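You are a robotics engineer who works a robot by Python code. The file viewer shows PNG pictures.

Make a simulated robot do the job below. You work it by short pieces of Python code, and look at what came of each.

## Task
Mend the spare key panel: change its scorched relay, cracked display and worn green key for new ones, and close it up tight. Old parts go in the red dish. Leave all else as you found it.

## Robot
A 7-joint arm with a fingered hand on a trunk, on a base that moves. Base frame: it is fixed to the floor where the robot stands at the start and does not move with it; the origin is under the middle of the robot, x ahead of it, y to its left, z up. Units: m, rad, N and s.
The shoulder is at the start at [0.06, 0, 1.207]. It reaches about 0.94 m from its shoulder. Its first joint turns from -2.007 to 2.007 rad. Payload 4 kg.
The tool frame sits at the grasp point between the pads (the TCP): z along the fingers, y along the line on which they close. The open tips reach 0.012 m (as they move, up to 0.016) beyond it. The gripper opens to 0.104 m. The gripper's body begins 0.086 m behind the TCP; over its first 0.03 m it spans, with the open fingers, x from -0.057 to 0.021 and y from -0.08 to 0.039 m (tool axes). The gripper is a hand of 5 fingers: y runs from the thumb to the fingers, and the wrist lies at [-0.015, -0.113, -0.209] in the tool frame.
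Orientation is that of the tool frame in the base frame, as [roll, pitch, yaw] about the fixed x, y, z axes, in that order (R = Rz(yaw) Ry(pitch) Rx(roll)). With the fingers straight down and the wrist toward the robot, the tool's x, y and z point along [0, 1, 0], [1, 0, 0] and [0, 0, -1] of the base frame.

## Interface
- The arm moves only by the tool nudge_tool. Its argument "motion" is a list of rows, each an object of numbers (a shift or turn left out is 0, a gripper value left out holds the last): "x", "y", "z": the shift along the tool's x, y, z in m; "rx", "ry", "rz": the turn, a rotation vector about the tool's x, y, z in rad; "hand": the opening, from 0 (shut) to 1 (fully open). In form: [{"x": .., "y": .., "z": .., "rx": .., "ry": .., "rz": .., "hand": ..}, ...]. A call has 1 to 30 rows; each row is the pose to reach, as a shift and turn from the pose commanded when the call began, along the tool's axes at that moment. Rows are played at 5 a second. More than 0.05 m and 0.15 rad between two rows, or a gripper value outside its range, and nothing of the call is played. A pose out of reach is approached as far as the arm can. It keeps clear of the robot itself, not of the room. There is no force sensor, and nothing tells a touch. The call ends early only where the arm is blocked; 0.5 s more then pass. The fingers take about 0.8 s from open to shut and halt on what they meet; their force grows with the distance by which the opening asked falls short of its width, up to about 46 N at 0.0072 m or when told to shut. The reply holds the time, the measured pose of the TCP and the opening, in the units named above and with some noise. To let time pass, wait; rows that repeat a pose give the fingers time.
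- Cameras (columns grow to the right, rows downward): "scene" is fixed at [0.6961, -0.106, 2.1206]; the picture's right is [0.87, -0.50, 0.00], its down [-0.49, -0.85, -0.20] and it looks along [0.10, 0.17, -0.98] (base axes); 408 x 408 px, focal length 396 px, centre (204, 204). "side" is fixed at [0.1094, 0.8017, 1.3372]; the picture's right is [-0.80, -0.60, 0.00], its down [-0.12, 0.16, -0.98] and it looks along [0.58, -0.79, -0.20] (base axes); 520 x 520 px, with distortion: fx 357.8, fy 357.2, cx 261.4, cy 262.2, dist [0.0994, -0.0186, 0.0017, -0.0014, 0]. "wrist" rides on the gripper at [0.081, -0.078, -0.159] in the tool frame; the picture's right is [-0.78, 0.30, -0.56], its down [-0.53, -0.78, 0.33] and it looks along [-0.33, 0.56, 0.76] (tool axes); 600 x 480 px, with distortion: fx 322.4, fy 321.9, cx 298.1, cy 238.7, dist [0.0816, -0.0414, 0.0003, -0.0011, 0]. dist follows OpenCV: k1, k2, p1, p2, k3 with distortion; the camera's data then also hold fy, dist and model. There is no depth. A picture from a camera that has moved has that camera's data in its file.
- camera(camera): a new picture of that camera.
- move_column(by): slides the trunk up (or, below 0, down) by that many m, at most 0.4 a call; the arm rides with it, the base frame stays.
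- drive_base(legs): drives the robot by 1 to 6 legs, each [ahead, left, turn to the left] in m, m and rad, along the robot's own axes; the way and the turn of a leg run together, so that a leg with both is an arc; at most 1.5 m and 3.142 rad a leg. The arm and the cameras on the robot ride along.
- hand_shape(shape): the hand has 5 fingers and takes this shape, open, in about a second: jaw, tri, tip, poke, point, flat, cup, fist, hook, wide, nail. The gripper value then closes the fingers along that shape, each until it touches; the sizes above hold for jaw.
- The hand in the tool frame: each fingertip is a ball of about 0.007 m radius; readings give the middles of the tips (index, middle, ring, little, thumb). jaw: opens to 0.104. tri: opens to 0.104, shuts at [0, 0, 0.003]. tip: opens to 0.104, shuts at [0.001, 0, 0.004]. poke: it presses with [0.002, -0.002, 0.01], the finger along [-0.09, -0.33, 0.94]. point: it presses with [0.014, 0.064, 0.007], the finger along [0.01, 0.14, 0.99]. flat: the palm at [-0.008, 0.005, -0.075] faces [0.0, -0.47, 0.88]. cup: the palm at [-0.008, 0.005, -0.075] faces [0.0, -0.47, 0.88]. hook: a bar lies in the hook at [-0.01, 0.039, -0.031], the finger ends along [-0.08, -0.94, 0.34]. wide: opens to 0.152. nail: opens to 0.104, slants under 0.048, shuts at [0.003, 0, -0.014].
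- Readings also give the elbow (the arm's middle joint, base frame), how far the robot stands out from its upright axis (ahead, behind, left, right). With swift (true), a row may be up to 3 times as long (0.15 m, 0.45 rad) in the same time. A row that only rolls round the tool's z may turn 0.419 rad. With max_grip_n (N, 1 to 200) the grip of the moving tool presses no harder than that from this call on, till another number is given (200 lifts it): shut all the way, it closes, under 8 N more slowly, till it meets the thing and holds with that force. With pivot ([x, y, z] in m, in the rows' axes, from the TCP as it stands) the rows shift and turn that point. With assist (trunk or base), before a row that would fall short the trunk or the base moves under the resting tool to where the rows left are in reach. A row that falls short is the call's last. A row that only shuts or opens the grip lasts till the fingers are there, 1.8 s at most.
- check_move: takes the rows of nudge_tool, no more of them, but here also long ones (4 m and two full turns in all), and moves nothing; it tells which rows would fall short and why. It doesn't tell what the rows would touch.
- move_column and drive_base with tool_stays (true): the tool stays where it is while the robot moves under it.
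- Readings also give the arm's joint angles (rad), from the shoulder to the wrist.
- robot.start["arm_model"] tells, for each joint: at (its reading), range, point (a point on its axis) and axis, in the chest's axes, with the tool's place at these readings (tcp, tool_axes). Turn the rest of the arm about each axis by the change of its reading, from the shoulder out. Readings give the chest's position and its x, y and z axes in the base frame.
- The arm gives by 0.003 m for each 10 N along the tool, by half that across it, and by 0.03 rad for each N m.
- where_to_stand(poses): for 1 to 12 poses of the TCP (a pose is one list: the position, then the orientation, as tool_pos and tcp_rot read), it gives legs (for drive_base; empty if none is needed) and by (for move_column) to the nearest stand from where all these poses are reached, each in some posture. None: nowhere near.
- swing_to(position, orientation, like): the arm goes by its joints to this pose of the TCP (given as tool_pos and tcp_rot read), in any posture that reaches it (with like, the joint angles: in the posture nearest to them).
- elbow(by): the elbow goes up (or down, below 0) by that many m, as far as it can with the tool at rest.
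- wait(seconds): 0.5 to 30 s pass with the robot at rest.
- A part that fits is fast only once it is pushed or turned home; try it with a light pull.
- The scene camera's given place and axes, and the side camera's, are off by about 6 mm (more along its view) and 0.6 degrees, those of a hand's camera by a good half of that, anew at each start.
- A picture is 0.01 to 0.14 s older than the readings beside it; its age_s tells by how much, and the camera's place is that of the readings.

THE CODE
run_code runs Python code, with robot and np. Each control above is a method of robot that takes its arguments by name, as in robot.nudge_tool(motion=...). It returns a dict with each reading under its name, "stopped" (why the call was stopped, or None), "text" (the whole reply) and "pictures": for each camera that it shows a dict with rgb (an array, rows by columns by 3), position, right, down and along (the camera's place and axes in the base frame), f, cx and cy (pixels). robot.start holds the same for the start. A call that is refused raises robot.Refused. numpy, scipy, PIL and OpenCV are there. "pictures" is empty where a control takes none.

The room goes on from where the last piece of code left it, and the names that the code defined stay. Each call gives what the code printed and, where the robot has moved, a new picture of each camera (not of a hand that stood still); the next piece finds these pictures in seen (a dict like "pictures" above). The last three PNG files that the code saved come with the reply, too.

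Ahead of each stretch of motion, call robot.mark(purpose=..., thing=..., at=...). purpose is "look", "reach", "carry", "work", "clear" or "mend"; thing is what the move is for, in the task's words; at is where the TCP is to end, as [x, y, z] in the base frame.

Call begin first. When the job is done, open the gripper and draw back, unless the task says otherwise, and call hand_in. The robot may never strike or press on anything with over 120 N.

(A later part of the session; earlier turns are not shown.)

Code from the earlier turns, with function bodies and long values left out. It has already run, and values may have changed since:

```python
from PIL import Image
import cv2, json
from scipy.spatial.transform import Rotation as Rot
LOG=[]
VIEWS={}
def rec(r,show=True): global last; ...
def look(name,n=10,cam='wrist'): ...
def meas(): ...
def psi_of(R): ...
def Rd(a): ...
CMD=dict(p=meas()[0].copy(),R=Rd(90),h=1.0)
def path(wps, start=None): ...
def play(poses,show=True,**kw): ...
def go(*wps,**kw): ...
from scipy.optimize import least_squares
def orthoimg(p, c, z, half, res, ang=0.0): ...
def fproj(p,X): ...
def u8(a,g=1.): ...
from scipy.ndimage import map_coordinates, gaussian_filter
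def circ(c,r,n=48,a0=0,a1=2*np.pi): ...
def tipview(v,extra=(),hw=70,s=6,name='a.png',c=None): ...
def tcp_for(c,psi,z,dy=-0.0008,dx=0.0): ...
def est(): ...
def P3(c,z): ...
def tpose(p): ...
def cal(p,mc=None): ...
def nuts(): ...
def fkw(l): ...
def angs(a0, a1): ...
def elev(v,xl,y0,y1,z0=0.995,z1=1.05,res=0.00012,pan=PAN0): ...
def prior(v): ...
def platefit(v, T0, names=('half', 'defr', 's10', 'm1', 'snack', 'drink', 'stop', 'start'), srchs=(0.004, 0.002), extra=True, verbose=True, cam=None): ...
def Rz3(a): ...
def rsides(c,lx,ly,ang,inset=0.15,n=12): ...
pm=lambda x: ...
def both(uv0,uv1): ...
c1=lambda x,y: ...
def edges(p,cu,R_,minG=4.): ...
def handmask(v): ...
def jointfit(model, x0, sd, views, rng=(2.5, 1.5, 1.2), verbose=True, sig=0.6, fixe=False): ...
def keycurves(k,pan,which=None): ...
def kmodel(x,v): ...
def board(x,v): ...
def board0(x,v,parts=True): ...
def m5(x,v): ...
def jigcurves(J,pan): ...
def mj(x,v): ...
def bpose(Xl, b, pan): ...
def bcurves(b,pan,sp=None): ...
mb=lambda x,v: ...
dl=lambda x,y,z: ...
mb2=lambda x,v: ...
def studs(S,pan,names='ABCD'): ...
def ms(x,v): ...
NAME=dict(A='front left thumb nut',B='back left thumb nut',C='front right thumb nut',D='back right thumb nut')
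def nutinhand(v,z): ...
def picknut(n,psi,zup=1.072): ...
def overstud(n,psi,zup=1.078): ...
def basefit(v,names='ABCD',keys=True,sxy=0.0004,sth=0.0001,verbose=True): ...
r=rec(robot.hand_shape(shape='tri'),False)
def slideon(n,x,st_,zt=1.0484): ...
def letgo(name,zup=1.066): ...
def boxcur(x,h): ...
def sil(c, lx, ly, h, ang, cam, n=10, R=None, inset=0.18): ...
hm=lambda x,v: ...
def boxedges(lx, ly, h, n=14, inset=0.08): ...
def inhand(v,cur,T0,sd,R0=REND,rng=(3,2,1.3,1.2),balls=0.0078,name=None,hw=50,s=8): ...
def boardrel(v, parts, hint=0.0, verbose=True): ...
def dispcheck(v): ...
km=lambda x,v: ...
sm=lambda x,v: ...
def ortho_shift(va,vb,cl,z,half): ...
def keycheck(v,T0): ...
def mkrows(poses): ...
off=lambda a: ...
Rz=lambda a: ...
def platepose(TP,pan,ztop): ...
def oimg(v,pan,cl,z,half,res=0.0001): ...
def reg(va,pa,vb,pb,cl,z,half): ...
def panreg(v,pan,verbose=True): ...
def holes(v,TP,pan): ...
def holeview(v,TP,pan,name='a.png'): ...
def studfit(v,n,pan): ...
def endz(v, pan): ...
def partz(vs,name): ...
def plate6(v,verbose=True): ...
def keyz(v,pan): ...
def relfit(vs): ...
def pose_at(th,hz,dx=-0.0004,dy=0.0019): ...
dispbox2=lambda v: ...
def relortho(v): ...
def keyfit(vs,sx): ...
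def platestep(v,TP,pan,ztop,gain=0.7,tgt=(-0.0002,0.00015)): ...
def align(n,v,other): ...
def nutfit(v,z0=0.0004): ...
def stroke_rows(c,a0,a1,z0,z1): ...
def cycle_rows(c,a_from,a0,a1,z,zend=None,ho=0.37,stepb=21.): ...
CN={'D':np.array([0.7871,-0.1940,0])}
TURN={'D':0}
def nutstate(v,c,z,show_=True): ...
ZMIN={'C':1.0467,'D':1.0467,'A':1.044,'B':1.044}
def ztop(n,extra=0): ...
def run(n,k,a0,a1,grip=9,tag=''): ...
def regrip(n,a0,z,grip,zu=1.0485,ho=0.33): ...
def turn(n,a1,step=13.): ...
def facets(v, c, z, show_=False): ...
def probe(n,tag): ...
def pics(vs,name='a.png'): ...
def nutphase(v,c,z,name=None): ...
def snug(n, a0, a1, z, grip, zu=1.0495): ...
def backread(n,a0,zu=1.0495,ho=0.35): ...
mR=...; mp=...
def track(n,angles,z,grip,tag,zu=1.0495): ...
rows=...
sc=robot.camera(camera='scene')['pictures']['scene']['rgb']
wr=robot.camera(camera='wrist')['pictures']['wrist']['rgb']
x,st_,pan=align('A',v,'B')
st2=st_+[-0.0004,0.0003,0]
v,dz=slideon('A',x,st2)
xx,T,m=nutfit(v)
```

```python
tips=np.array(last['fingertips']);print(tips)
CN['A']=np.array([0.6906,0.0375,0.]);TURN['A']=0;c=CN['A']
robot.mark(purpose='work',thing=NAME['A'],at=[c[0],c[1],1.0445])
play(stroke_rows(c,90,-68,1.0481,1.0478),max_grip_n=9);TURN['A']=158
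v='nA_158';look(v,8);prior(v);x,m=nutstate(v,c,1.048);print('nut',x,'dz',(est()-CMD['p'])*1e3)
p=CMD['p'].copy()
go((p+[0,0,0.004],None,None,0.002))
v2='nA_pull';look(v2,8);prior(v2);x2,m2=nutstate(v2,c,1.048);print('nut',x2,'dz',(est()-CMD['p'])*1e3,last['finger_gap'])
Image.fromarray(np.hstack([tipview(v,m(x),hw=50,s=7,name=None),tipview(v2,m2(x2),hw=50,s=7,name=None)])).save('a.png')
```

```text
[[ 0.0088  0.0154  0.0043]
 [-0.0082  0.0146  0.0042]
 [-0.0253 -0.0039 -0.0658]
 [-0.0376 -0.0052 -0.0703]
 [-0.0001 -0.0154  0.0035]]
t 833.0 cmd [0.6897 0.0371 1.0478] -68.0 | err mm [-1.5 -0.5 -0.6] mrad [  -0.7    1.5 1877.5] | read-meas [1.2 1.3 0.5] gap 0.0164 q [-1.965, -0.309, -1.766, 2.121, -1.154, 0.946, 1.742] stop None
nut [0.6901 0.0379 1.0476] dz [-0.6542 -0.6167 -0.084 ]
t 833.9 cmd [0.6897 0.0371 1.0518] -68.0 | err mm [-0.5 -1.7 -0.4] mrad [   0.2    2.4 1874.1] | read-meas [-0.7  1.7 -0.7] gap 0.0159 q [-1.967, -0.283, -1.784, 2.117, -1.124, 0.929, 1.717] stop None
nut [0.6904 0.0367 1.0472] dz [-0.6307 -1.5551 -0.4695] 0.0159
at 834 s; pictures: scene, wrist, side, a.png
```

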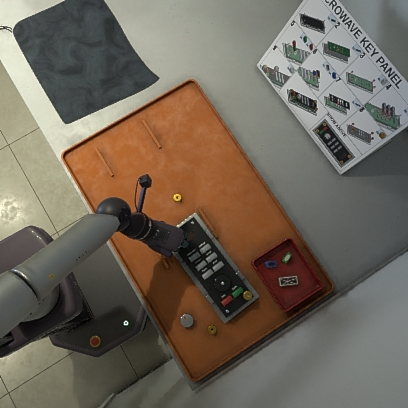

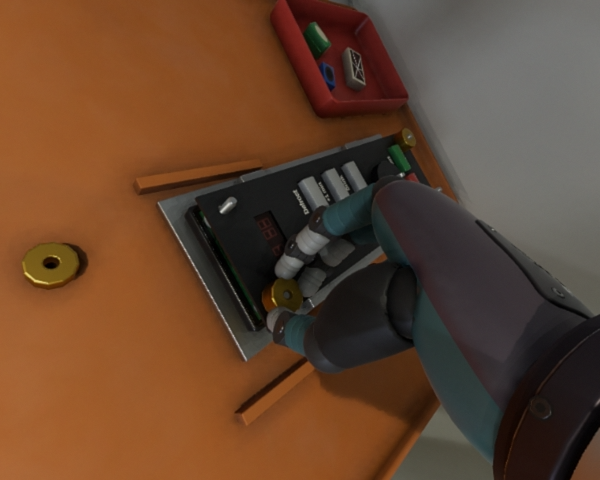

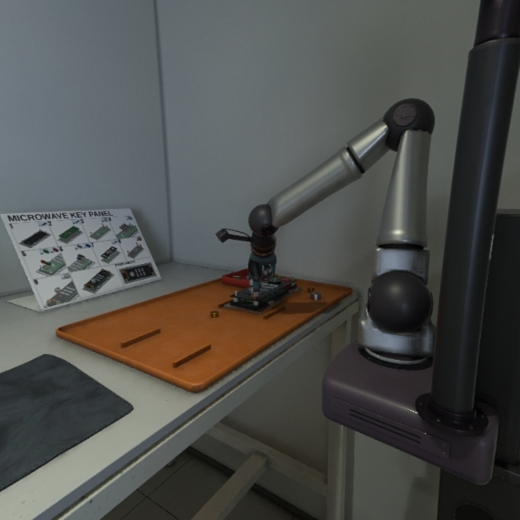

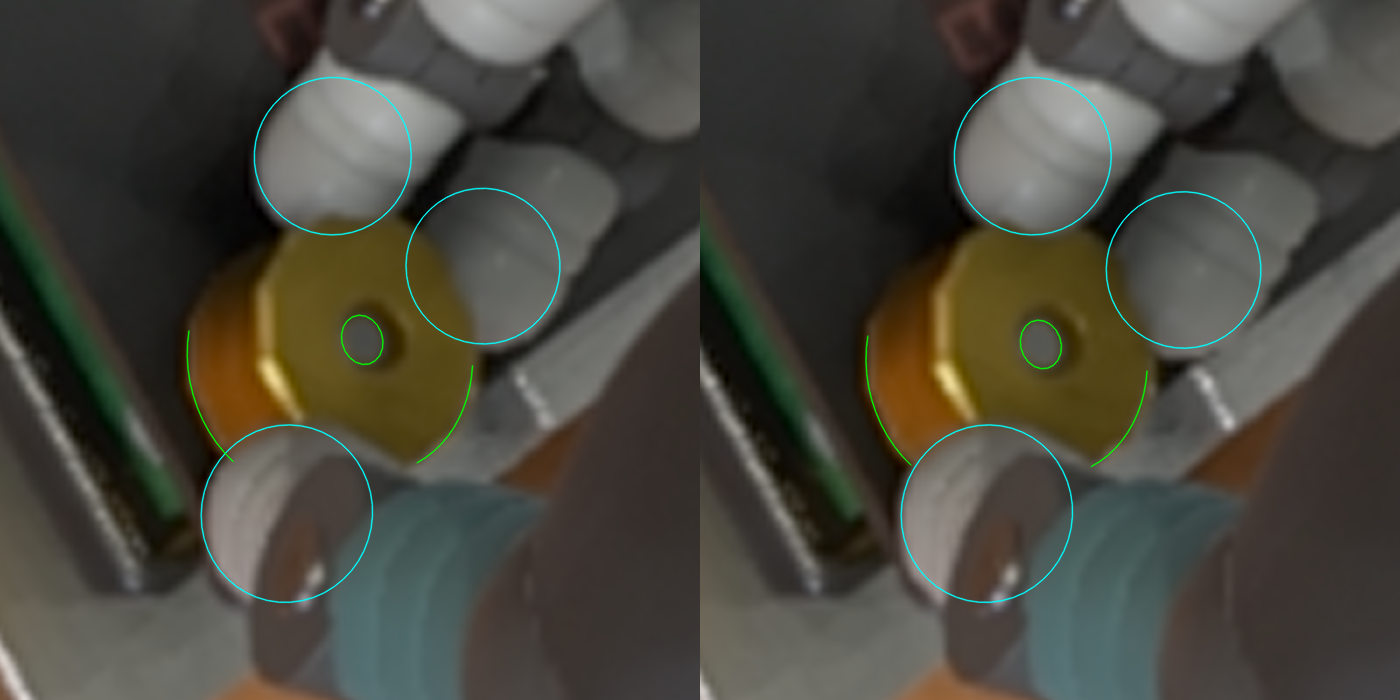

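```python
am=robot.start['arm_model'];print(am)
for i,L in enumerate(LOG):
    if 'cmd' in L and L['cmd'][0][1]>0.0 and L['cmd'][0][2]<1.06 and abs(L['cmd'][1][2,2]+1)<0.01 and (i%4==0):
        print(i,L['clock'],np.round(L['cmd'][0],3),round(psi_of(L['cmd'][1])),L['joint angles'],L['elbow'],L['chest position'][2],'SHORT' if any('out of reach' in k for k in L) else '')
```

```text
{'at': [0.85364, -0.23178, -0.33249, 2.06944, 0.58748, 1.10113, -1.40831], 'range': [[-1.95477, 1.95477], [-0.31416, 2.70526], [-2.56563, 2.56563], [0.03491, 2.6529], [-2.86234, 2.86234], [-2.00713, 2.00713], [-3.00197, 3.00197]], 'point': [[0.0599, -0.0003, -0.0999], [0.0599, -0.0003, 0.0001], [0.044, 0.0178, 0.1023], [0.007, 0.0602, 0.3408], [0.0504, -0.0384, 0.31], [0.1425, -0.2478, 0.2445], [0.1846, -0.2478, 0.1886]], 'axis': [[0.0001, 0.0003, -1.0], [0.7537, 0.6573, 0.0003], [-0.1511, 0.1729, 0.9733], [0.9212, 0.3818, 0.0752], [0.3872, -0.88, -0.2749], [0.7883, 0.1613, 0.5938], [0.6017, 0.0, -0.7987]], 'slides': [False, False, False, False, False, False, False], 'tcp': [0.256, -0.2328, 0.0353], 'tool_axes': [[0.0003, 1.0, 0.0002], [1.0, -0.0003, -0.0001], [-0.0001, 0.0002, -1.0]]}
12 27.2 [0.688 0.042 1.045] -64 [0.281, 0.571, 0.414, 1.518, -0.408, 1.733, 2.899] [0.4715, 0.0449, 1.4084] 1.1168 
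16 43.5 [0.689 0.042 1.047] 116 [0.887, 0.133, 0.541, 2.096, 0.74, 0.586, -1.377] [0.3231, 0.0664, 1.4644] 1.117 
20 59.9 [0.688 0.042 1.046] -64 [0.234, 0.555, 0.347, 1.522, -0.384, 1.719, 2.876] [0.4755, 0.0591, 1.4161] 1.1166 
24 83.8 [0.688 0.042 1.051] 116 [0.773, 0.12, 0.417, 2.089, 0.75, 0.618, -1.375] [0.3232, 0.0728, 1.461] 1.1154 
28 106.0 [0.754 0.045 1.045] 116 [1.248, 0.546, 1.194, 1.904, -0.222, 0.487, -0.538] [0.3559, -0.07, 1.4122] 1.1175 
36 132.9 [0.636 0.101 1.055] 15 [0.962, 0.202, 1.312, 2.075, -0.759, 1.197, 2.011] [0.3331, 0.0426, 1.4598] 1.1172 
40 154.0 [0.711 0.104 1.052] 15 [0.679, 0.487, 1.126, 1.845, -0.963, 1.353, 2.087] [0.4188, -0.003, 1.4265] 1.1171 
64 258.5 [0.755 0.135 1.009] 30 [0.463, 0.635, 1.021, 1.843, -1.271, 1.309, 2.129] [0.4786, 0.0073, 1.3984] 1.1167 
68 268.9 [0.68  0.13  1.009] 30 [0.574, 0.456, 1.11, 2.084, -1.176, 1.216, 2.204] [0.421, 0.0177, 1.435] 1.1177 
92 381.8 [0.735 0.338 1.05 ] 2 [-0.325, 0.77, 0.635, 1.26, -0.833, 1.78, 2.517] [0.5212, 0.1808, 1.3678] 1.1173 
108 411.1 [0.756 0.137 1.009] 105 [0.572, 0.339, 0.639, 2.028, -0.12, 0.213, -0.18] [0.3887, 0.0357, 1.4467] 1.1166 
144 491.5 [0.932 0.024 1.008] 71 [-0.337, 0.794, -0.707, 1.395, 0.674, 0.503, -0.211] [0.5295, 0.1846, 1.3586] 1.1156 
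148 501.0 [0.726 0.017 1.022] 97 [-0.056, 0.222, -0.433, 2.058, 0.949, 0.456, -1.251] [0.3684, 0.1068, 1.4559] 1.1155 
160 526.0 [0.554 0.366 1.015] -24 [-1.703, 1.028, -1.344, 1.599, 0.51, 1.759, 2.211] [0.2523, 0.3996, 1.2953] 1.1157 
176 569.8 [0.757 0.046 1.056] 140 [0.82, 0.426, 0.585, 1.738, 0.489, 0.838, -1.475] [0.3936, -0.0063, 1.4338] 1.1171 
180 582.3 [0.735 0.337 1.012] 2 [-0.733, 0.731, -0.066, 1.302, -0.466, 1.529, 2.327] [0.4652, 0.2554, 1.3766] 1.116 
188 600.8 [0.724 0.038 1.038] 97 [0.257, 0.148, -0.026, 2.065, 0.668, 0.4, -0.955] [0.3425, 0.0866, 1.4661] 1.1174 
196 626.4 [0.735 0.335 1.058] 5 [-0.691, 0.66, 0.003, 1.276, -0.517, 1.611, 2.267] [0.4586, 0.2381, 1.3917] 1.1163 
208 654.7 [0.737 0.337 1.052] 3 [-0.747, 0.682, -0.096, 1.26, -0.454, 1.599, 2.258] [0.4538, 0.2484, 1.3877] 1.1164 
260 831.3 [0.69  0.038 1.048] 90 [-1.709, -0.089, -1.934, 2.175, 0.213, 0.314, -0.435] [0.297, 0.0695, 1.463] 1.117
at 834 s; pictures: none, as the robot has not moved
```

```python
CMD['R']=Rd(39.4)
AM={k:np.array(v) for k,v in am.items()}
def fk(q,L=None):
    L=L or LOG[-1];p=AM['tcp'].astype(float).copy();R=AM['tool_axes'].T.astype(float).copy();el=AM['point'][3].copy()
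    for j in range(6,-1,-1):
        ax=AM['axis'][j]/np.linalg.norm(AM['axis'][j]);Q=Rot.from_rotvec(ax*(q[j]-AM['at'][j])).as_matrix()
        p=AM['point'][j]+Q@(p-AM['point'][j]);R=Q@R
        if j<3:el=AM['point'][j]+Q@(el-AM['point'][j])
    C=np.array(L['chest axes']).T;o=np.array(L['chest position'])
    return o+C@p,C@R,o+C@el
print(fk(last['joint angles']),last['tool_pos'],last['elbow'])
def ik(p,R,q0,w=1e-3):
    def res(q):
        a,B,_=fk(q);return np.r_[(a-p)*10,Rot.from_matrix(B@R.T).as_rotvec()*3,w*(q-q0)]
    s=least_squares(res,np.clip(q0,AM['range'][:,0]+1e-3,AM['range'][:,1]-1e-3),bounds=(AM['range'][:,0],AM['range'][:,1]));return s.x,np.abs(s.fun[:6]).max()
c=CN['A']
for a in (140,116,100,90,70,40,0,-40,-68):
    q,e=ik(P3(c,1.048),Rd(a),np.array([0.887,0.133,0.541,2.096,0.74,0.586,-1.377+np.radians(116-a)*1.3]));print(a,np.round(q,2),round(e,4),np.round(fk(q)[2],3))
for a0,z0 in ((39.4,1.09),(70,1.09),(100,1.09)):
    qs,e=ik(P3(c,z0),Rd(a0),np.array(last['joint angles']) if a0<50 else np.array([-1.709,-0.089,-1.934,2.175,0.213,0.314,-0.435]))
    qe,e2=ik(P3(c,1.085),Rd(140),np.array([0.8,0.25,0.5,2.0,0.8,0.8,-1.7]))
    P=np.array([fk(qs+(qe-qs)*t)[0] for t in np.linspace(0,1,11)])
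    print(a0,np.round(qs,2),np.round(qe,2),e,e2);print(np.round((P-P3(c,1.085))*1e3).T)
```

```text
(array([0.6902, 0.0361, 1.0503]), array([[ 0.7734,  0.6339, -0.0025],
       [ 0.6339, -0.7734, -0.0001],
       [-0.002 , -0.0015, -1.    ]]), array([0.3338, 0.011 , 1.4523])) [0.6885, 0.0372, 1.0507] [0.3301, 0.0098, 1.4516]
140 [ 0.88  0.26  0.49  1.94  0.66  0.88 -1.69] 0.0 [0.354 0.031 1.454]
116 [ 0.9   0.14  0.53  2.08  0.73  0.61 -1.38] 0.0 [0.326 0.063 1.463]
100 [ 0.86  0.07  0.55  2.15  0.65  0.43 -1.03] 0.0 [0.312 0.083 1.465]
90 [ 0.82  0.04  0.55  2.18  0.45  0.34 -0.65] 0.0 [0.305 0.092 1.466]
70 [ 0.72  0.02  0.59  2.2  -0.44  0.33  0.59] 0.0 [0.3   0.097 1.466]
40 [ 0.49  0.1   0.56  2.12 -0.91  0.73  1.57] 0.0 [0.326 0.085 1.465]
0 [ 0.22  0.29  0.41  1.9  -0.8   1.25  2.12] 0.0 [0.394 0.079 1.452]
-40 [ 0.17  0.47  0.31  1.64 -0.55  1.59  2.56] 0.0 [0.452 0.075 1.428]
-68 [ 0.25  0.57  0.33  1.49 -0.35  1.74  2.91] 0.0 [0.478 0.055 1.411]
39.4 [-1.74 -0.28 -1.52  2.06 -1.04  1.01  1.6 ] [ 0.84  0.19  0.44  1.89  0.66  0.99 -1.63] 4.755793214794579e-07 1.320110766390427e-07
[[  0. -23. -43. -58. -68. -71. -69. -60. -46. -25.  -0.]
 [  0.  -6.  -6.  -3.   1.   6.  10.  12.  13.   9.   0.]
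 [  5.  17.  24.  27.  24.  18.   9.  -0.  -7.  -8.  -0.]]
70 [-1.64  0.24 -1.91  2.13  0.32  0.46 -0.1 ] [ 0.84  0.19  0.44  1.89  0.66  0.99 -1.63] 2.4204091348464567e-07 1.320110766390427e-07
[[ -0.  -5. -10. -15. -18. -19. -18. -16. -11.  -6.  -0.]
 [ -0.  -3.  -4.  -5.  -4.  -2.  -0.   1.   2.   2.   0.]
 [  5. -13. -29. -42. -52. -56. -56. -50. -38. -21.  -0.]]
100 [-1.72  0.04 -2.07  2.08  0.63  0.59 -0.96] [ 0.84  0.19  0.44  1.89  0.66  0.99 -1.63] 1.056526331977281e-06 1.320110766390427e-07
[[  0.  -0.  -1.  -1.  -1.  -2.  -2.  -3.  -2.  -1.  -0.]
 [  0.  -0.  -0.  -0.  -0.  -0.   0.   1.   1.   1.   0.]
 [  5.   7.   6.   2.  -3.  -9. -14. -17. -17. -11.  -0.]]
at 834 s; pictures: none, as the robot has not moved
```

```python
_play0=play
def play(poses,show=True,**kw):
    for i in range(0,len(poses),30):
        r=_play0(poses[i:i+30],show=show,**kw)
        k=[k for k in r if 'out of reach' in k]
        if k:
            print(k[0],r[k[0]],r['tool_pos'],r['tcp_rot'],r['joint angles']);raise RuntimeError('fell short: resync CMD')
    return r
TURN['A']=50
c=CN['A'];robot.mark(purpose='mend',thing=NAME['A'],at=[c[0],c[1],1.08])
p=CMD['p'].copy()
play([(p,CMD['R'],0.37)]+path([(P3(p,1.085),None,0.37,0.017)],start=(p,CMD['R'],0.37)))
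qe,e2=ik(P3(c,1.08),Rd(140),np.array([0.85,0.3,0.55,2.0,0.7,0.8,-1.6]));qs=np.array(last['joint angles'])
P=np.array([fk(qs+(qe-qs)*t)[0] for t in np.linspace(0,1,11)]);print(np.round(qe,2),np.round(P,3).T)
assert P[:,2].min()>1.068
r=rec(robot.swing_to(position=[float(c[0]),float(c[1]),1.08],orientation=[float(np.pi),0.,float(np.radians(140))],like=[float(a) for a in qe]))
CMD['p']=P3(c,1.08);CMD['R']=Rd(140);mp,mR=meas();LOG[-1]['cmd']=(CMD['p'].copy(),CMD['R'].copy());LOG[-1]['meas']=(mp,mR)
print(r['text']);print('err',(mp-CMD['p'])*1e3,Rot.from_matrix(mR@CMD['R'].T).as_rotvec()*1e3)
rows=path([(P3(c,1.049),140,0.37,0.016)])+stroke_rows(c,140,-68,1.0481,1.0478)
print(len(rows));print(robot.check_move(motion=mkrows(rows))['text'])
```

```text
t 836.0 cmd [0.6897 0.0371 1.085 ] 39.4 | err mm [ 0.3 -1.6  1.1] mrad [ 1.3 -0.5 -0.1] | read-meas [0.1 1.1 0.3] gap 0.0381 q [-1.791, -0.136, -1.667, 2.061, -0.908, 0.887, 1.515] stop None
[ 0.91  0.21  0.52  1.89  0.64  0.96 -1.63] [[0.691 0.672 0.656 0.643 0.635 0.631 0.632 0.639 0.651 0.668 0.691]
 [0.037 0.033 0.032 0.034 0.037 0.04  0.043 0.045 0.046 0.044 0.038]
 [1.086 1.091 1.093 1.092 1.087 1.08  1.072 1.065 1.062 1.066 1.08 ]]
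Traceback (most recent call last):
  File "code203", line 16, in <module>
    assert P[:,2].min()>1.068
           ^^^^^^^^^^^^^^^^^^
AssertionError
at 836 s; pictures: scene, wrist, side
```

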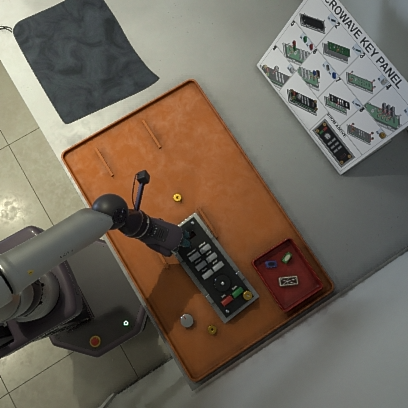

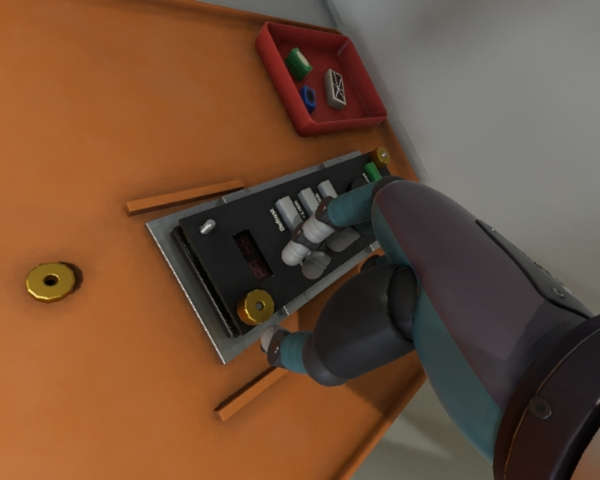

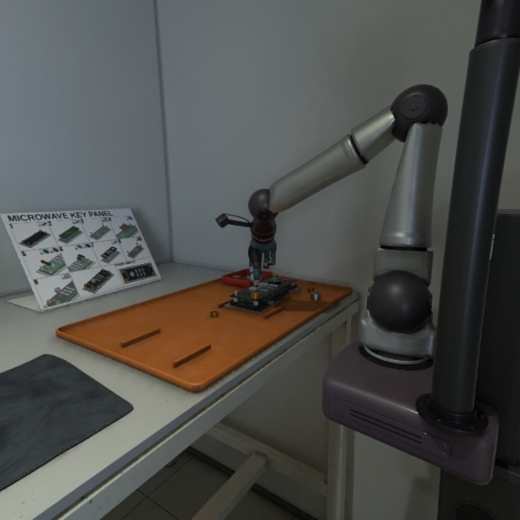

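```python
ze=1.102
qe,e2=ik(P3(c,ze),Rd(140),np.array([0.85,0.3,0.55,2.0,0.7,0.8,-1.6]));qs=np.array(last['joint angles'])
P=np.array([fk(qs+(qe-qs)*t)[0] for t in np.linspace(0,1,11)]);print(np.round(qe,2),np.round(P,3).T)
assert P[:,2].min()>1.072
robot.mark(purpose='mend',thing=NAME['A'],at=[c[0],c[1],ze])
r=rec(robot.swing_to(position=[float(c[0]),float(c[1]),ze],orientation=[float(np.pi),0.,float(np.radians(140))],like=[float(a) for a in qe]))
CMD['p']=P3(c,ze);CMD['R']=Rd(140);mp,mR=meas();LOG[-1]['cmd']=(CMD['p'].copy(),CMD['R'].copy());LOG[-1]['meas']=(mp,mR)
print(r['text']);print('err',(mp-CMD['p'])*1e3,Rot.from_matrix(mR@CMD['R'].T).as_rotvec()*1e3)
rows=path([(P3(c,1.049),140,0.37,0.02)])+stroke_rows(c,140,-68,1.0481,1.0478)
print(len(rows));print(robot.check_move(motion=mkrows(rows))['text'])
```

```text
[ 0.91  0.18  0.52  1.86  0.63  1.02 -1.59] [[0.691 0.672 0.656 0.644 0.635 0.631 0.633 0.639 0.651 0.669 0.691]
 [0.037 0.032 0.031 0.033 0.035 0.039 0.042 0.045 0.046 0.044 0.038]
 [1.086 1.092 1.096 1.097 1.094 1.09  1.085 1.081 1.081 1.087 1.102]]
t 841.8 pos [0.6903, 0.0357, 1.1021] rot [-3.14, 0.0, 2.443] gap 0.0381 q [0.852, 0.175, 0.452, 1.857, 0.642, 1.028, -1.599] stop None
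clock: 841.8
tool_pos: [0.6903, 0.0357, 1.1021]
tcp_rot: [-3.14, 0.0, 2.443]
finger_gap: 0.0381
shape: tri
fingertips: [[0.0077, 0.0255, 0.0041], [-0.0096, 0.0257, 0.0044], [-0.0252, -0.0071, -0.0551], [-0.0357, -0.0081, -0.0623], [0.0002, -0.0266, 0.003]]
joint angles: [0.852, 0.175, 0.452, 1.857, 0.642, 1.028, -1.599]
elbow: [0.3338, 0.0557, 1.4633]
trunk travel left (down, up): [-0.697, 0.293]
robot x, y, heading: [0.232, 0.1029, -0.001]
stands out: [0.52, 0.276, 0.276, 0.276]
chest position: [0.2343, 0.1007, 1.1166]
chest axes: [[1.0, 0.0, -0.0009], [0.0, 1.0, -0.0002], [0.0009, 0.0002, 1.0]]
err [-0.1677 -2.109   0.242 ] [ 1.0887 -0.2988  0.287 ]
22
every row is in reach
fingertips at the last pose, as now bent (base frame): [[0.669, 0.02, 1.044], [0.662, 0.036, 1.044], [0.687, 0.063, 1.103], [0.684, 0.074, 1.11], [0.715, 0.047, 1.045]]
at 842 s; pictures: scene, wrist, side
```

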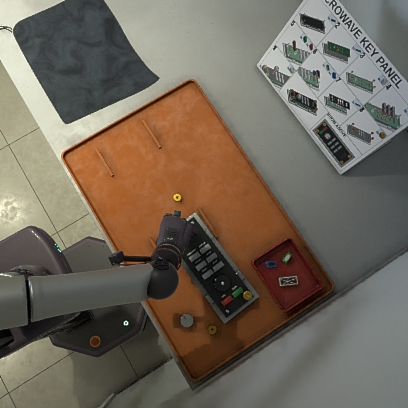

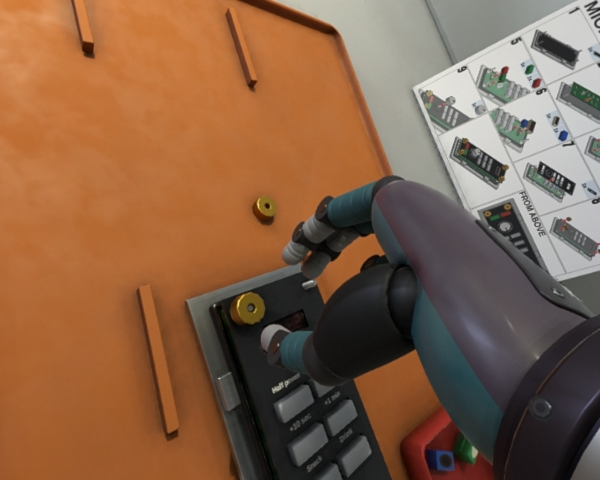

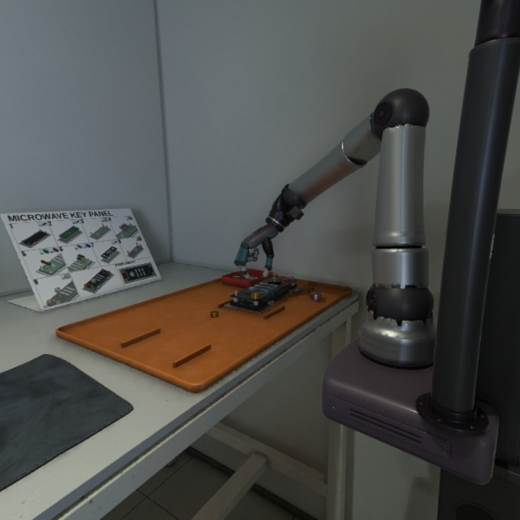

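```python
v='nA_up';look(v,8);prior(v);x,m=nutstate(v,c,1.048);print('nut',x)
robot.mark(purpose='work',thing=NAME['A'],at=[c[0],c[1],1.0445])
CN['A']=np.array([0.6906,0.0378,0.]);c=CN['A']
pc=tcp_for(c,140,1.048,dy=-0.001)
rows=path([(P3(pc,1.062),140,0.37,0.02),(pc,140,0.33,0.007),(None,None,0.0)])+stroke_rows(c,140,-68,1.048,1.0475)
print(len(rows));play(rows,max_grip_n=9);TURN['A']+=208
v='nA_258';look(v,8);prior(v);x,m=nutstate(v,c,1.0475);print('nut',x,'dz',(est()-CMD['p'])*1e3)
tipview(v,m(x),hw=50,s=8,name='a.png');
```

```text
nut [0.6906 0.036  1.0475]
25
t 848.5 cmd [0.6897 0.0374 1.0475] -68.0 | err mm [ 0.3 -0.6  1.1] mrad [-5.8 -0.   7.6] | read-meas [ 1.5  2.5 -1.3] gap 0.0144 q [0.183, 0.557, 0.246, 1.494, -0.328, 1.728, 2.875] stop None
nut [0.692  0.0366 1.0476] dz [ 1.2876 -0.15    0.7531]
at 848 s; pictures: scene, wrist, side, a.png
```

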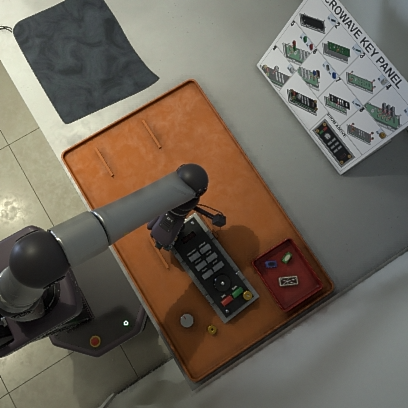

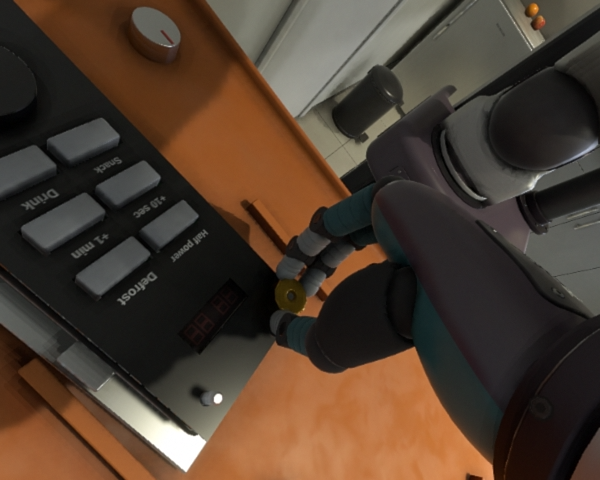

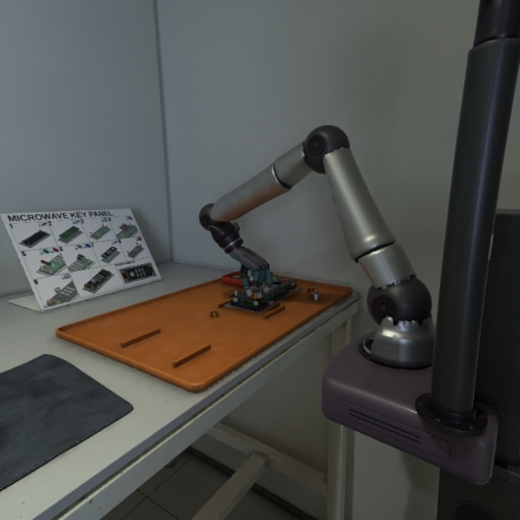

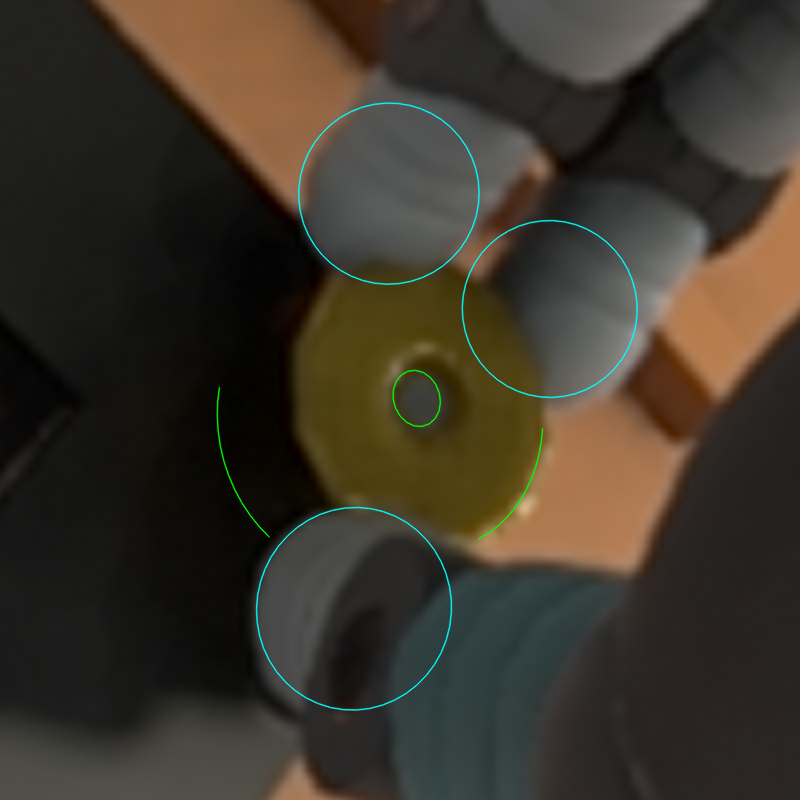

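```python
ZMIN['A']=ZMIN['B']=1.0448
CN['A']=np.array([0.6908,0.0374,0.])
v=run('A',3,140,-68)
print(basefit(v,names='B',keys=True,sxy=0.002,sth=0.0003))
```

```text
nA_466 t 857.7 nut [0.692  0.0371 1.0469] expected z 1.0474 gap 0.0172 err [1.9 0.2 1. ] yaw 7.8 q6 1.726
nA_674 t 866.8 nut [0.6903 0.0365 1.0468] expected z 1.0469 gap 0.017 err [-1.1  0.3  0.1] yaw 7.5 q6 1.719
nA_882 t 876.3 nut [0.691  0.0355 1.0463] expected z 1.0464 gap 0.0153 err [-0.2 -0.3 -0.1] yaw 6.3 q6 1.71
joint [737.11 -79.87   6.44] n [175] med 0.27
[ 0.7371 -0.0799  6.445 ]
at 876 s; pictures: scene, wrist, side, a.png
```

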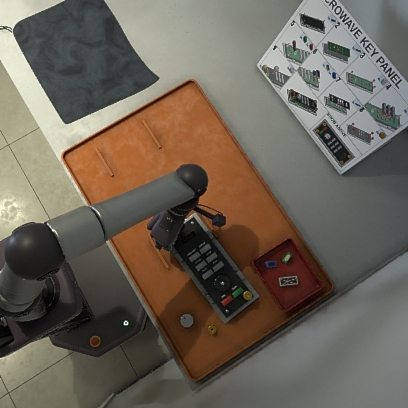

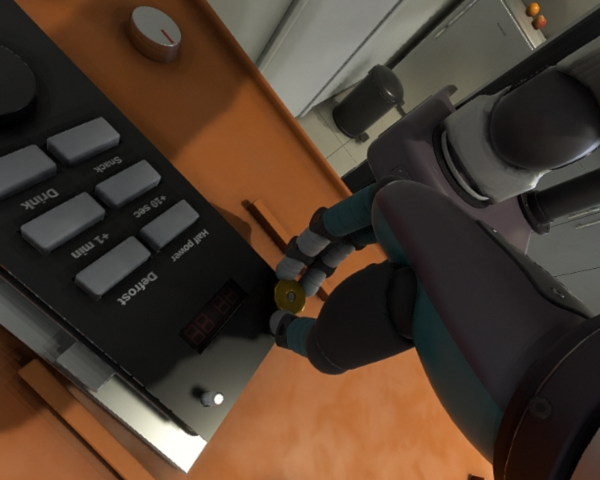

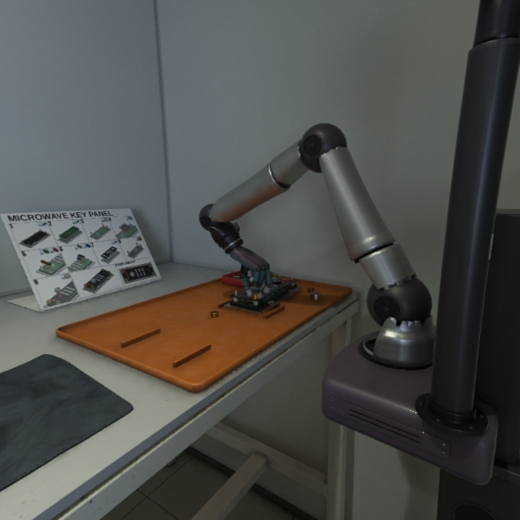

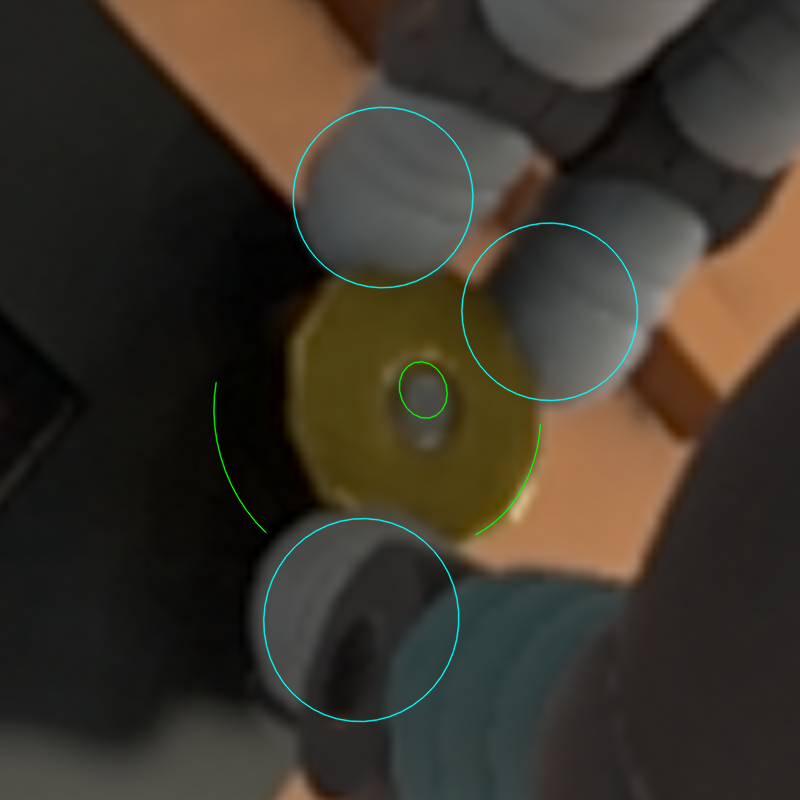

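```python
v=run('A',2,140,-68)
print(basefit(v,names='B',keys=True,sxy=0.002,sth=0.0003))
Image.fromarray(np.hstack([tipview(k,(),hw=30,s=8,name=None) for k in('nA_258','nA_882','nA_1090','nA_1298')])).save('a.png')
```

```text
nA_1090 t 885.3 nut [0.6915 0.0354 1.0464] expected z 1.046 gap 0.0158 err [ 0.1 -0.3  0. ] yaw 6.7 q6 1.705
nA_1298 t 894.4 nut [0.6897 0.0383 1.0455] expected z 1.0455 gap 0.0169 err [ 0.9 -0.3 -0.5] yaw 6.9 q6 1.707
joint [738.14 -79.94   6.5 ] n [175] med 0.26
[ 0.7381 -0.0799  6.5026]
at 894 s; pictures: scene, wrist, side, a.png
```

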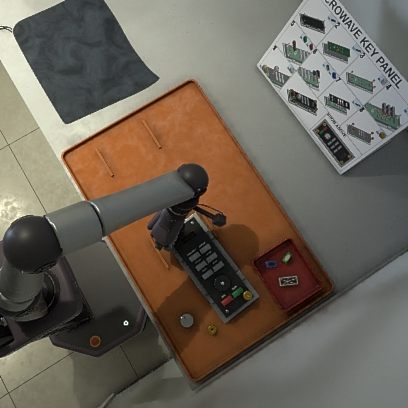

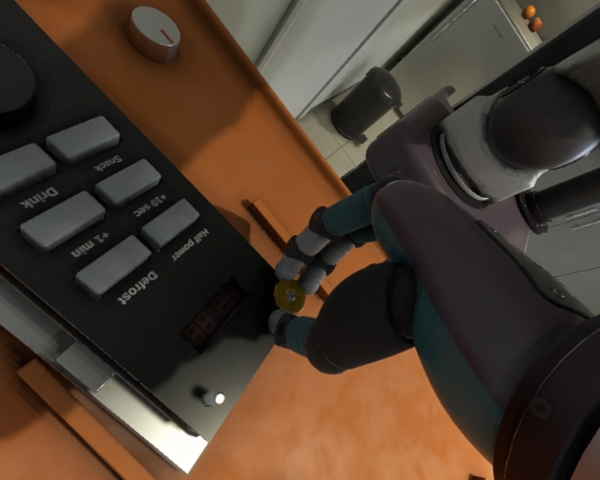

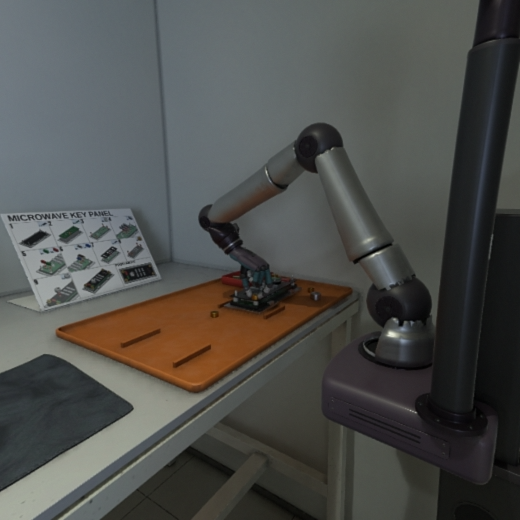

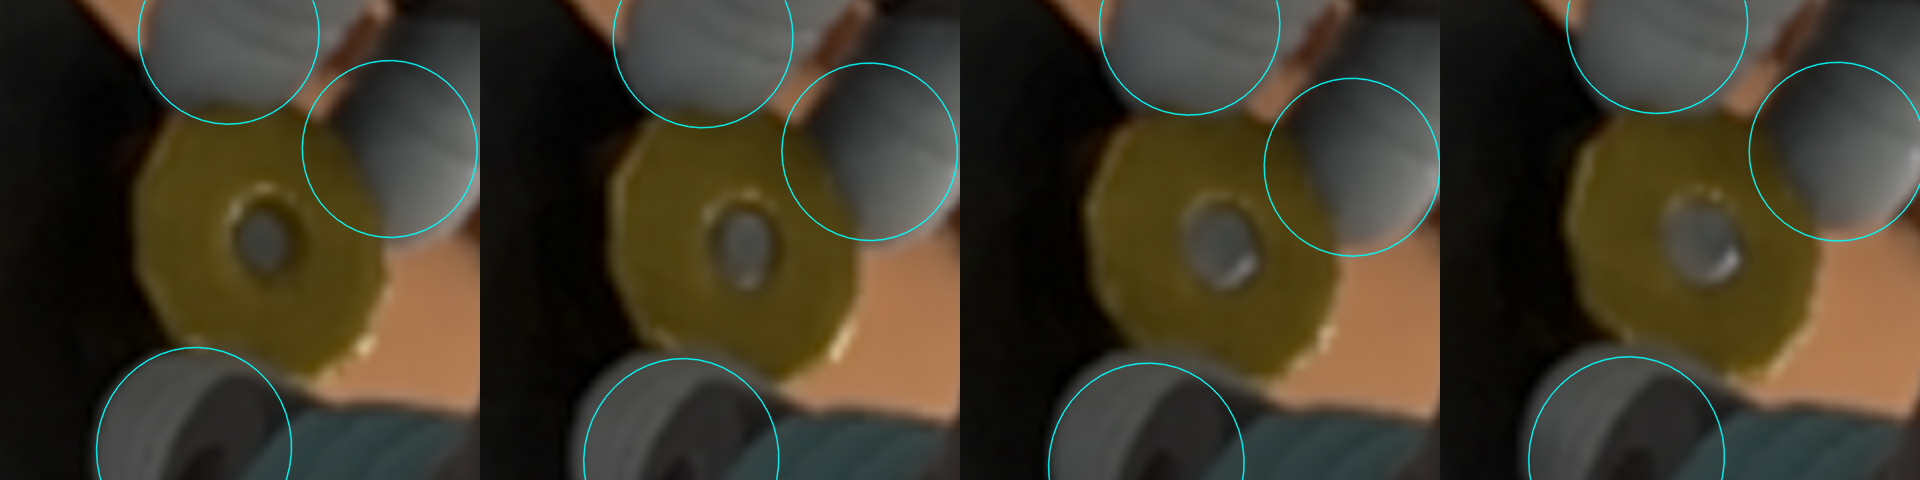

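```python
def phase2(v,c,z,plot=False):
    # angle (deg mod 30, world) of the nut's corners from the outline of its top face
    p=cal(VIEWS[v]);x=nutstate(v,c,z)[0];ps=psi_of(tpose(VIEWS[v])[1])
    A=np.r_[np.arange(2,72,1.5),np.arange(130,200,1.5)]+ps  # tool-x side and far side, between the fingers
    img=p['f32'];rr=np.arange(0.0085,0.0140,0.00005);out=[]
    for a in A:
        X=np.c_[x[0]+rr*np.cos(np.radians(a)),x[1]+rr*np.sin(np.radians(a)),np.full(len(rr),x[2])];uv=fproj(p,X)
        pr=np.stack([map_coordinates(img[...,k],[uv[:,1],uv[:,0]],order=3,prefilter=False,mode='nearest') for k in range(3)],-1)
        g=np.linalg.norm(pr[12:]-pr[:-12],axis=1);k=g.argmax();out.append((a,rr[6:-6][k],g[k]))
    return np.array(out),x
ims=[]
for v in ('nA_up','n2A','nA_158','nA_258','nA_882','nA_1298'):
    x=nutstate(v,CN['A'],1.047)[0];ims.append(u8(orthoimg(cal(VIEWS[v]),x[:2],x[2],0.017,0.00007,0),2.0))
Image.fromarray(np.vstack([np.hstack(ims[:3]),np.hstack(ims[3:])])).save('a.png')
```

```text
at 894 s; pictures: a.png
```

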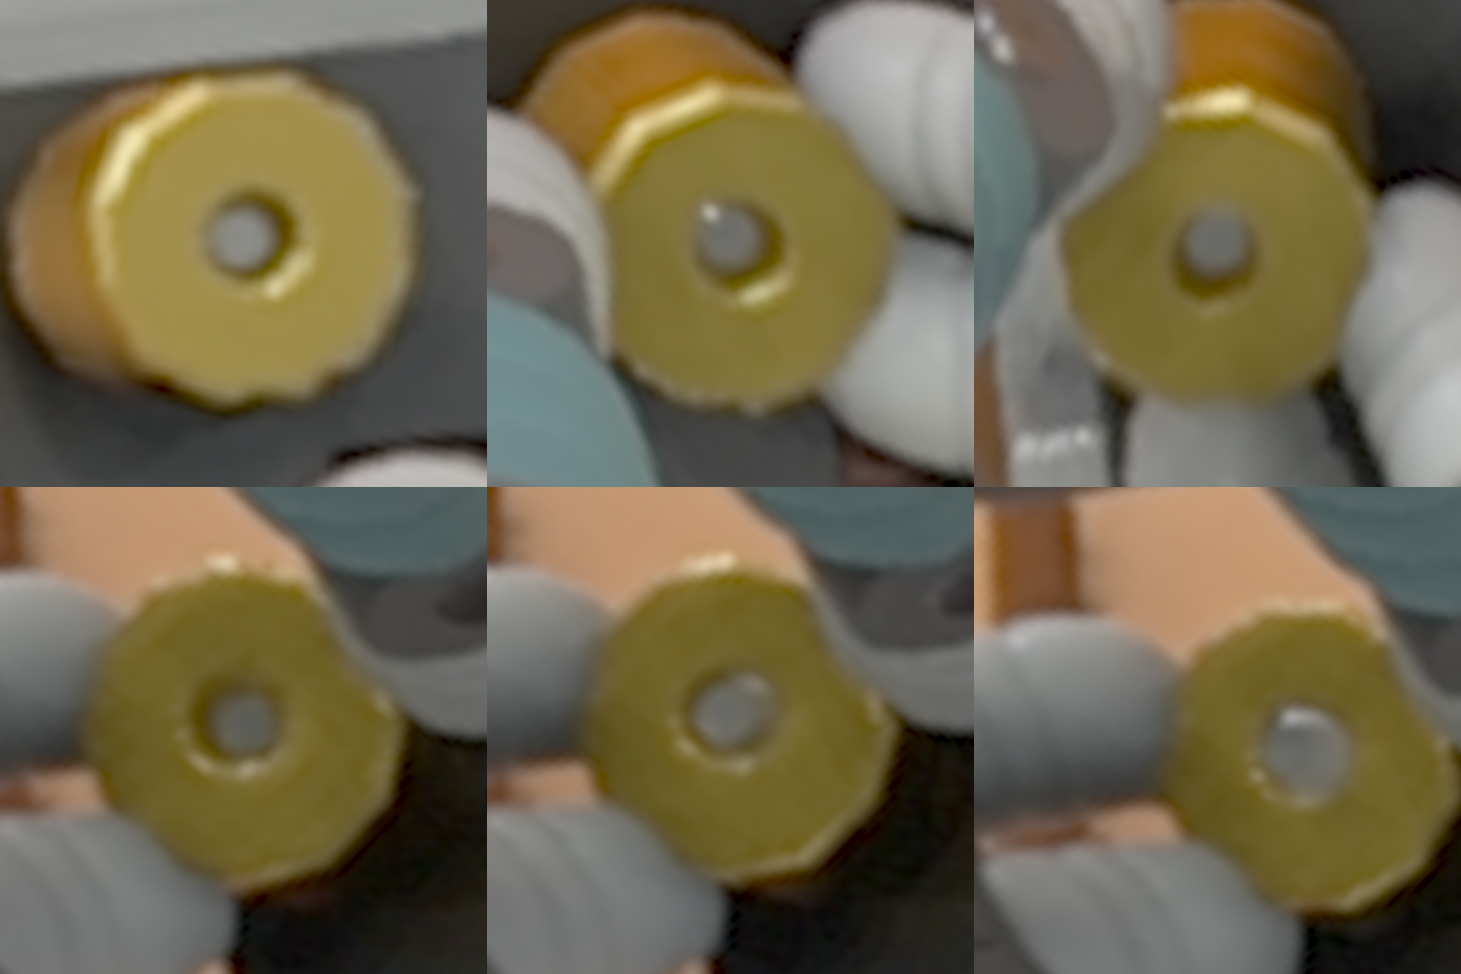

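```python
def sect(n,a0,stops,z,grip,tag):
    c=CN[n];rows=cycle_rows(c,round(psi_of(CMD['R']),2),a0,stops[0],z)
    play(rows,show=False,max_grip_n=grip);vs=[];ap=a0
    for i,a in enumerate(stops):
        if i:play(stroke_rows(c,ap,a,z,z),show=False)
        TURN[n]+=ap-a;ap=a
        v='s%s%s%d'%(n,tag,i);look(v,10);prior(v);vs.append(v);L=LOG[-1];mp,mR=L['meas'];x=nutstate(v,c,ztop(n))[0]
        print(a,TURN[n],'nut',np.round(x,4),'gap',L['finger_gap'],np.round((est()-CMD['p'])*1e3,1),round(Rot.from_matrix(mR@CMD['R'].T).as_rotvec()[2]*1e3,1))
    sheet(vs,n);return vs
def sheet(vs,n,z=1.0445):
    ims=[]
    for v in vs:
        x=nutstate(v,CN[n],z)[0];im=u8(orthoimg(cal(VIEWS[v]),x[:2],x[2],0.018,0.00007,0),2.0).copy()
        for j in range(12):a=np.radians(15+30*j);cv2.circle(im,(int(257+180*np.cos(a)),int(257-180*np.sin(a))),2,(0,255,255),-1)
        ims.append(im)
    h=(len(ims)+1)//2;ims+=[ims[0]*0]*(2*h-len(ims));Image.fromarray(np.vstack([np.hstack(ims[:h]),np.hstack(ims[h:])])).save('a.png')
vs=sect('A',140,(130,85,40,-5,-50,-68),1.0452,9,'a')
```

```text
130 1308 nut [0.6919 0.0371 1.0436] gap 0.0132 [ 0.5 -0.1 -0.5] 2.5
85 1353 nut [0.6898 0.0372 1.045 ] gap 0.0125 [-0.5 -1.5 -0.3] 2.3
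40 1398 nut [0.6905 0.0374 1.0441] gap 0.0123 [-1.2 -1.5 -0.6] 1.9
-5 1443 nut [0.6907 0.0376 1.0442] gap 0.0122 [-0.7  0.2  1. ] 1.6
-50 1488 nut [0.69   0.036  1.0444] gap 0.0122 [-0.9  0.2  0.4] 7.1
-68 1506 nut [0.692  0.0373 1.0429] gap 0.0121 [0.5 0.3 0.2] 5.3
at 907 s; pictures: scene, wrist, side, a.png
```

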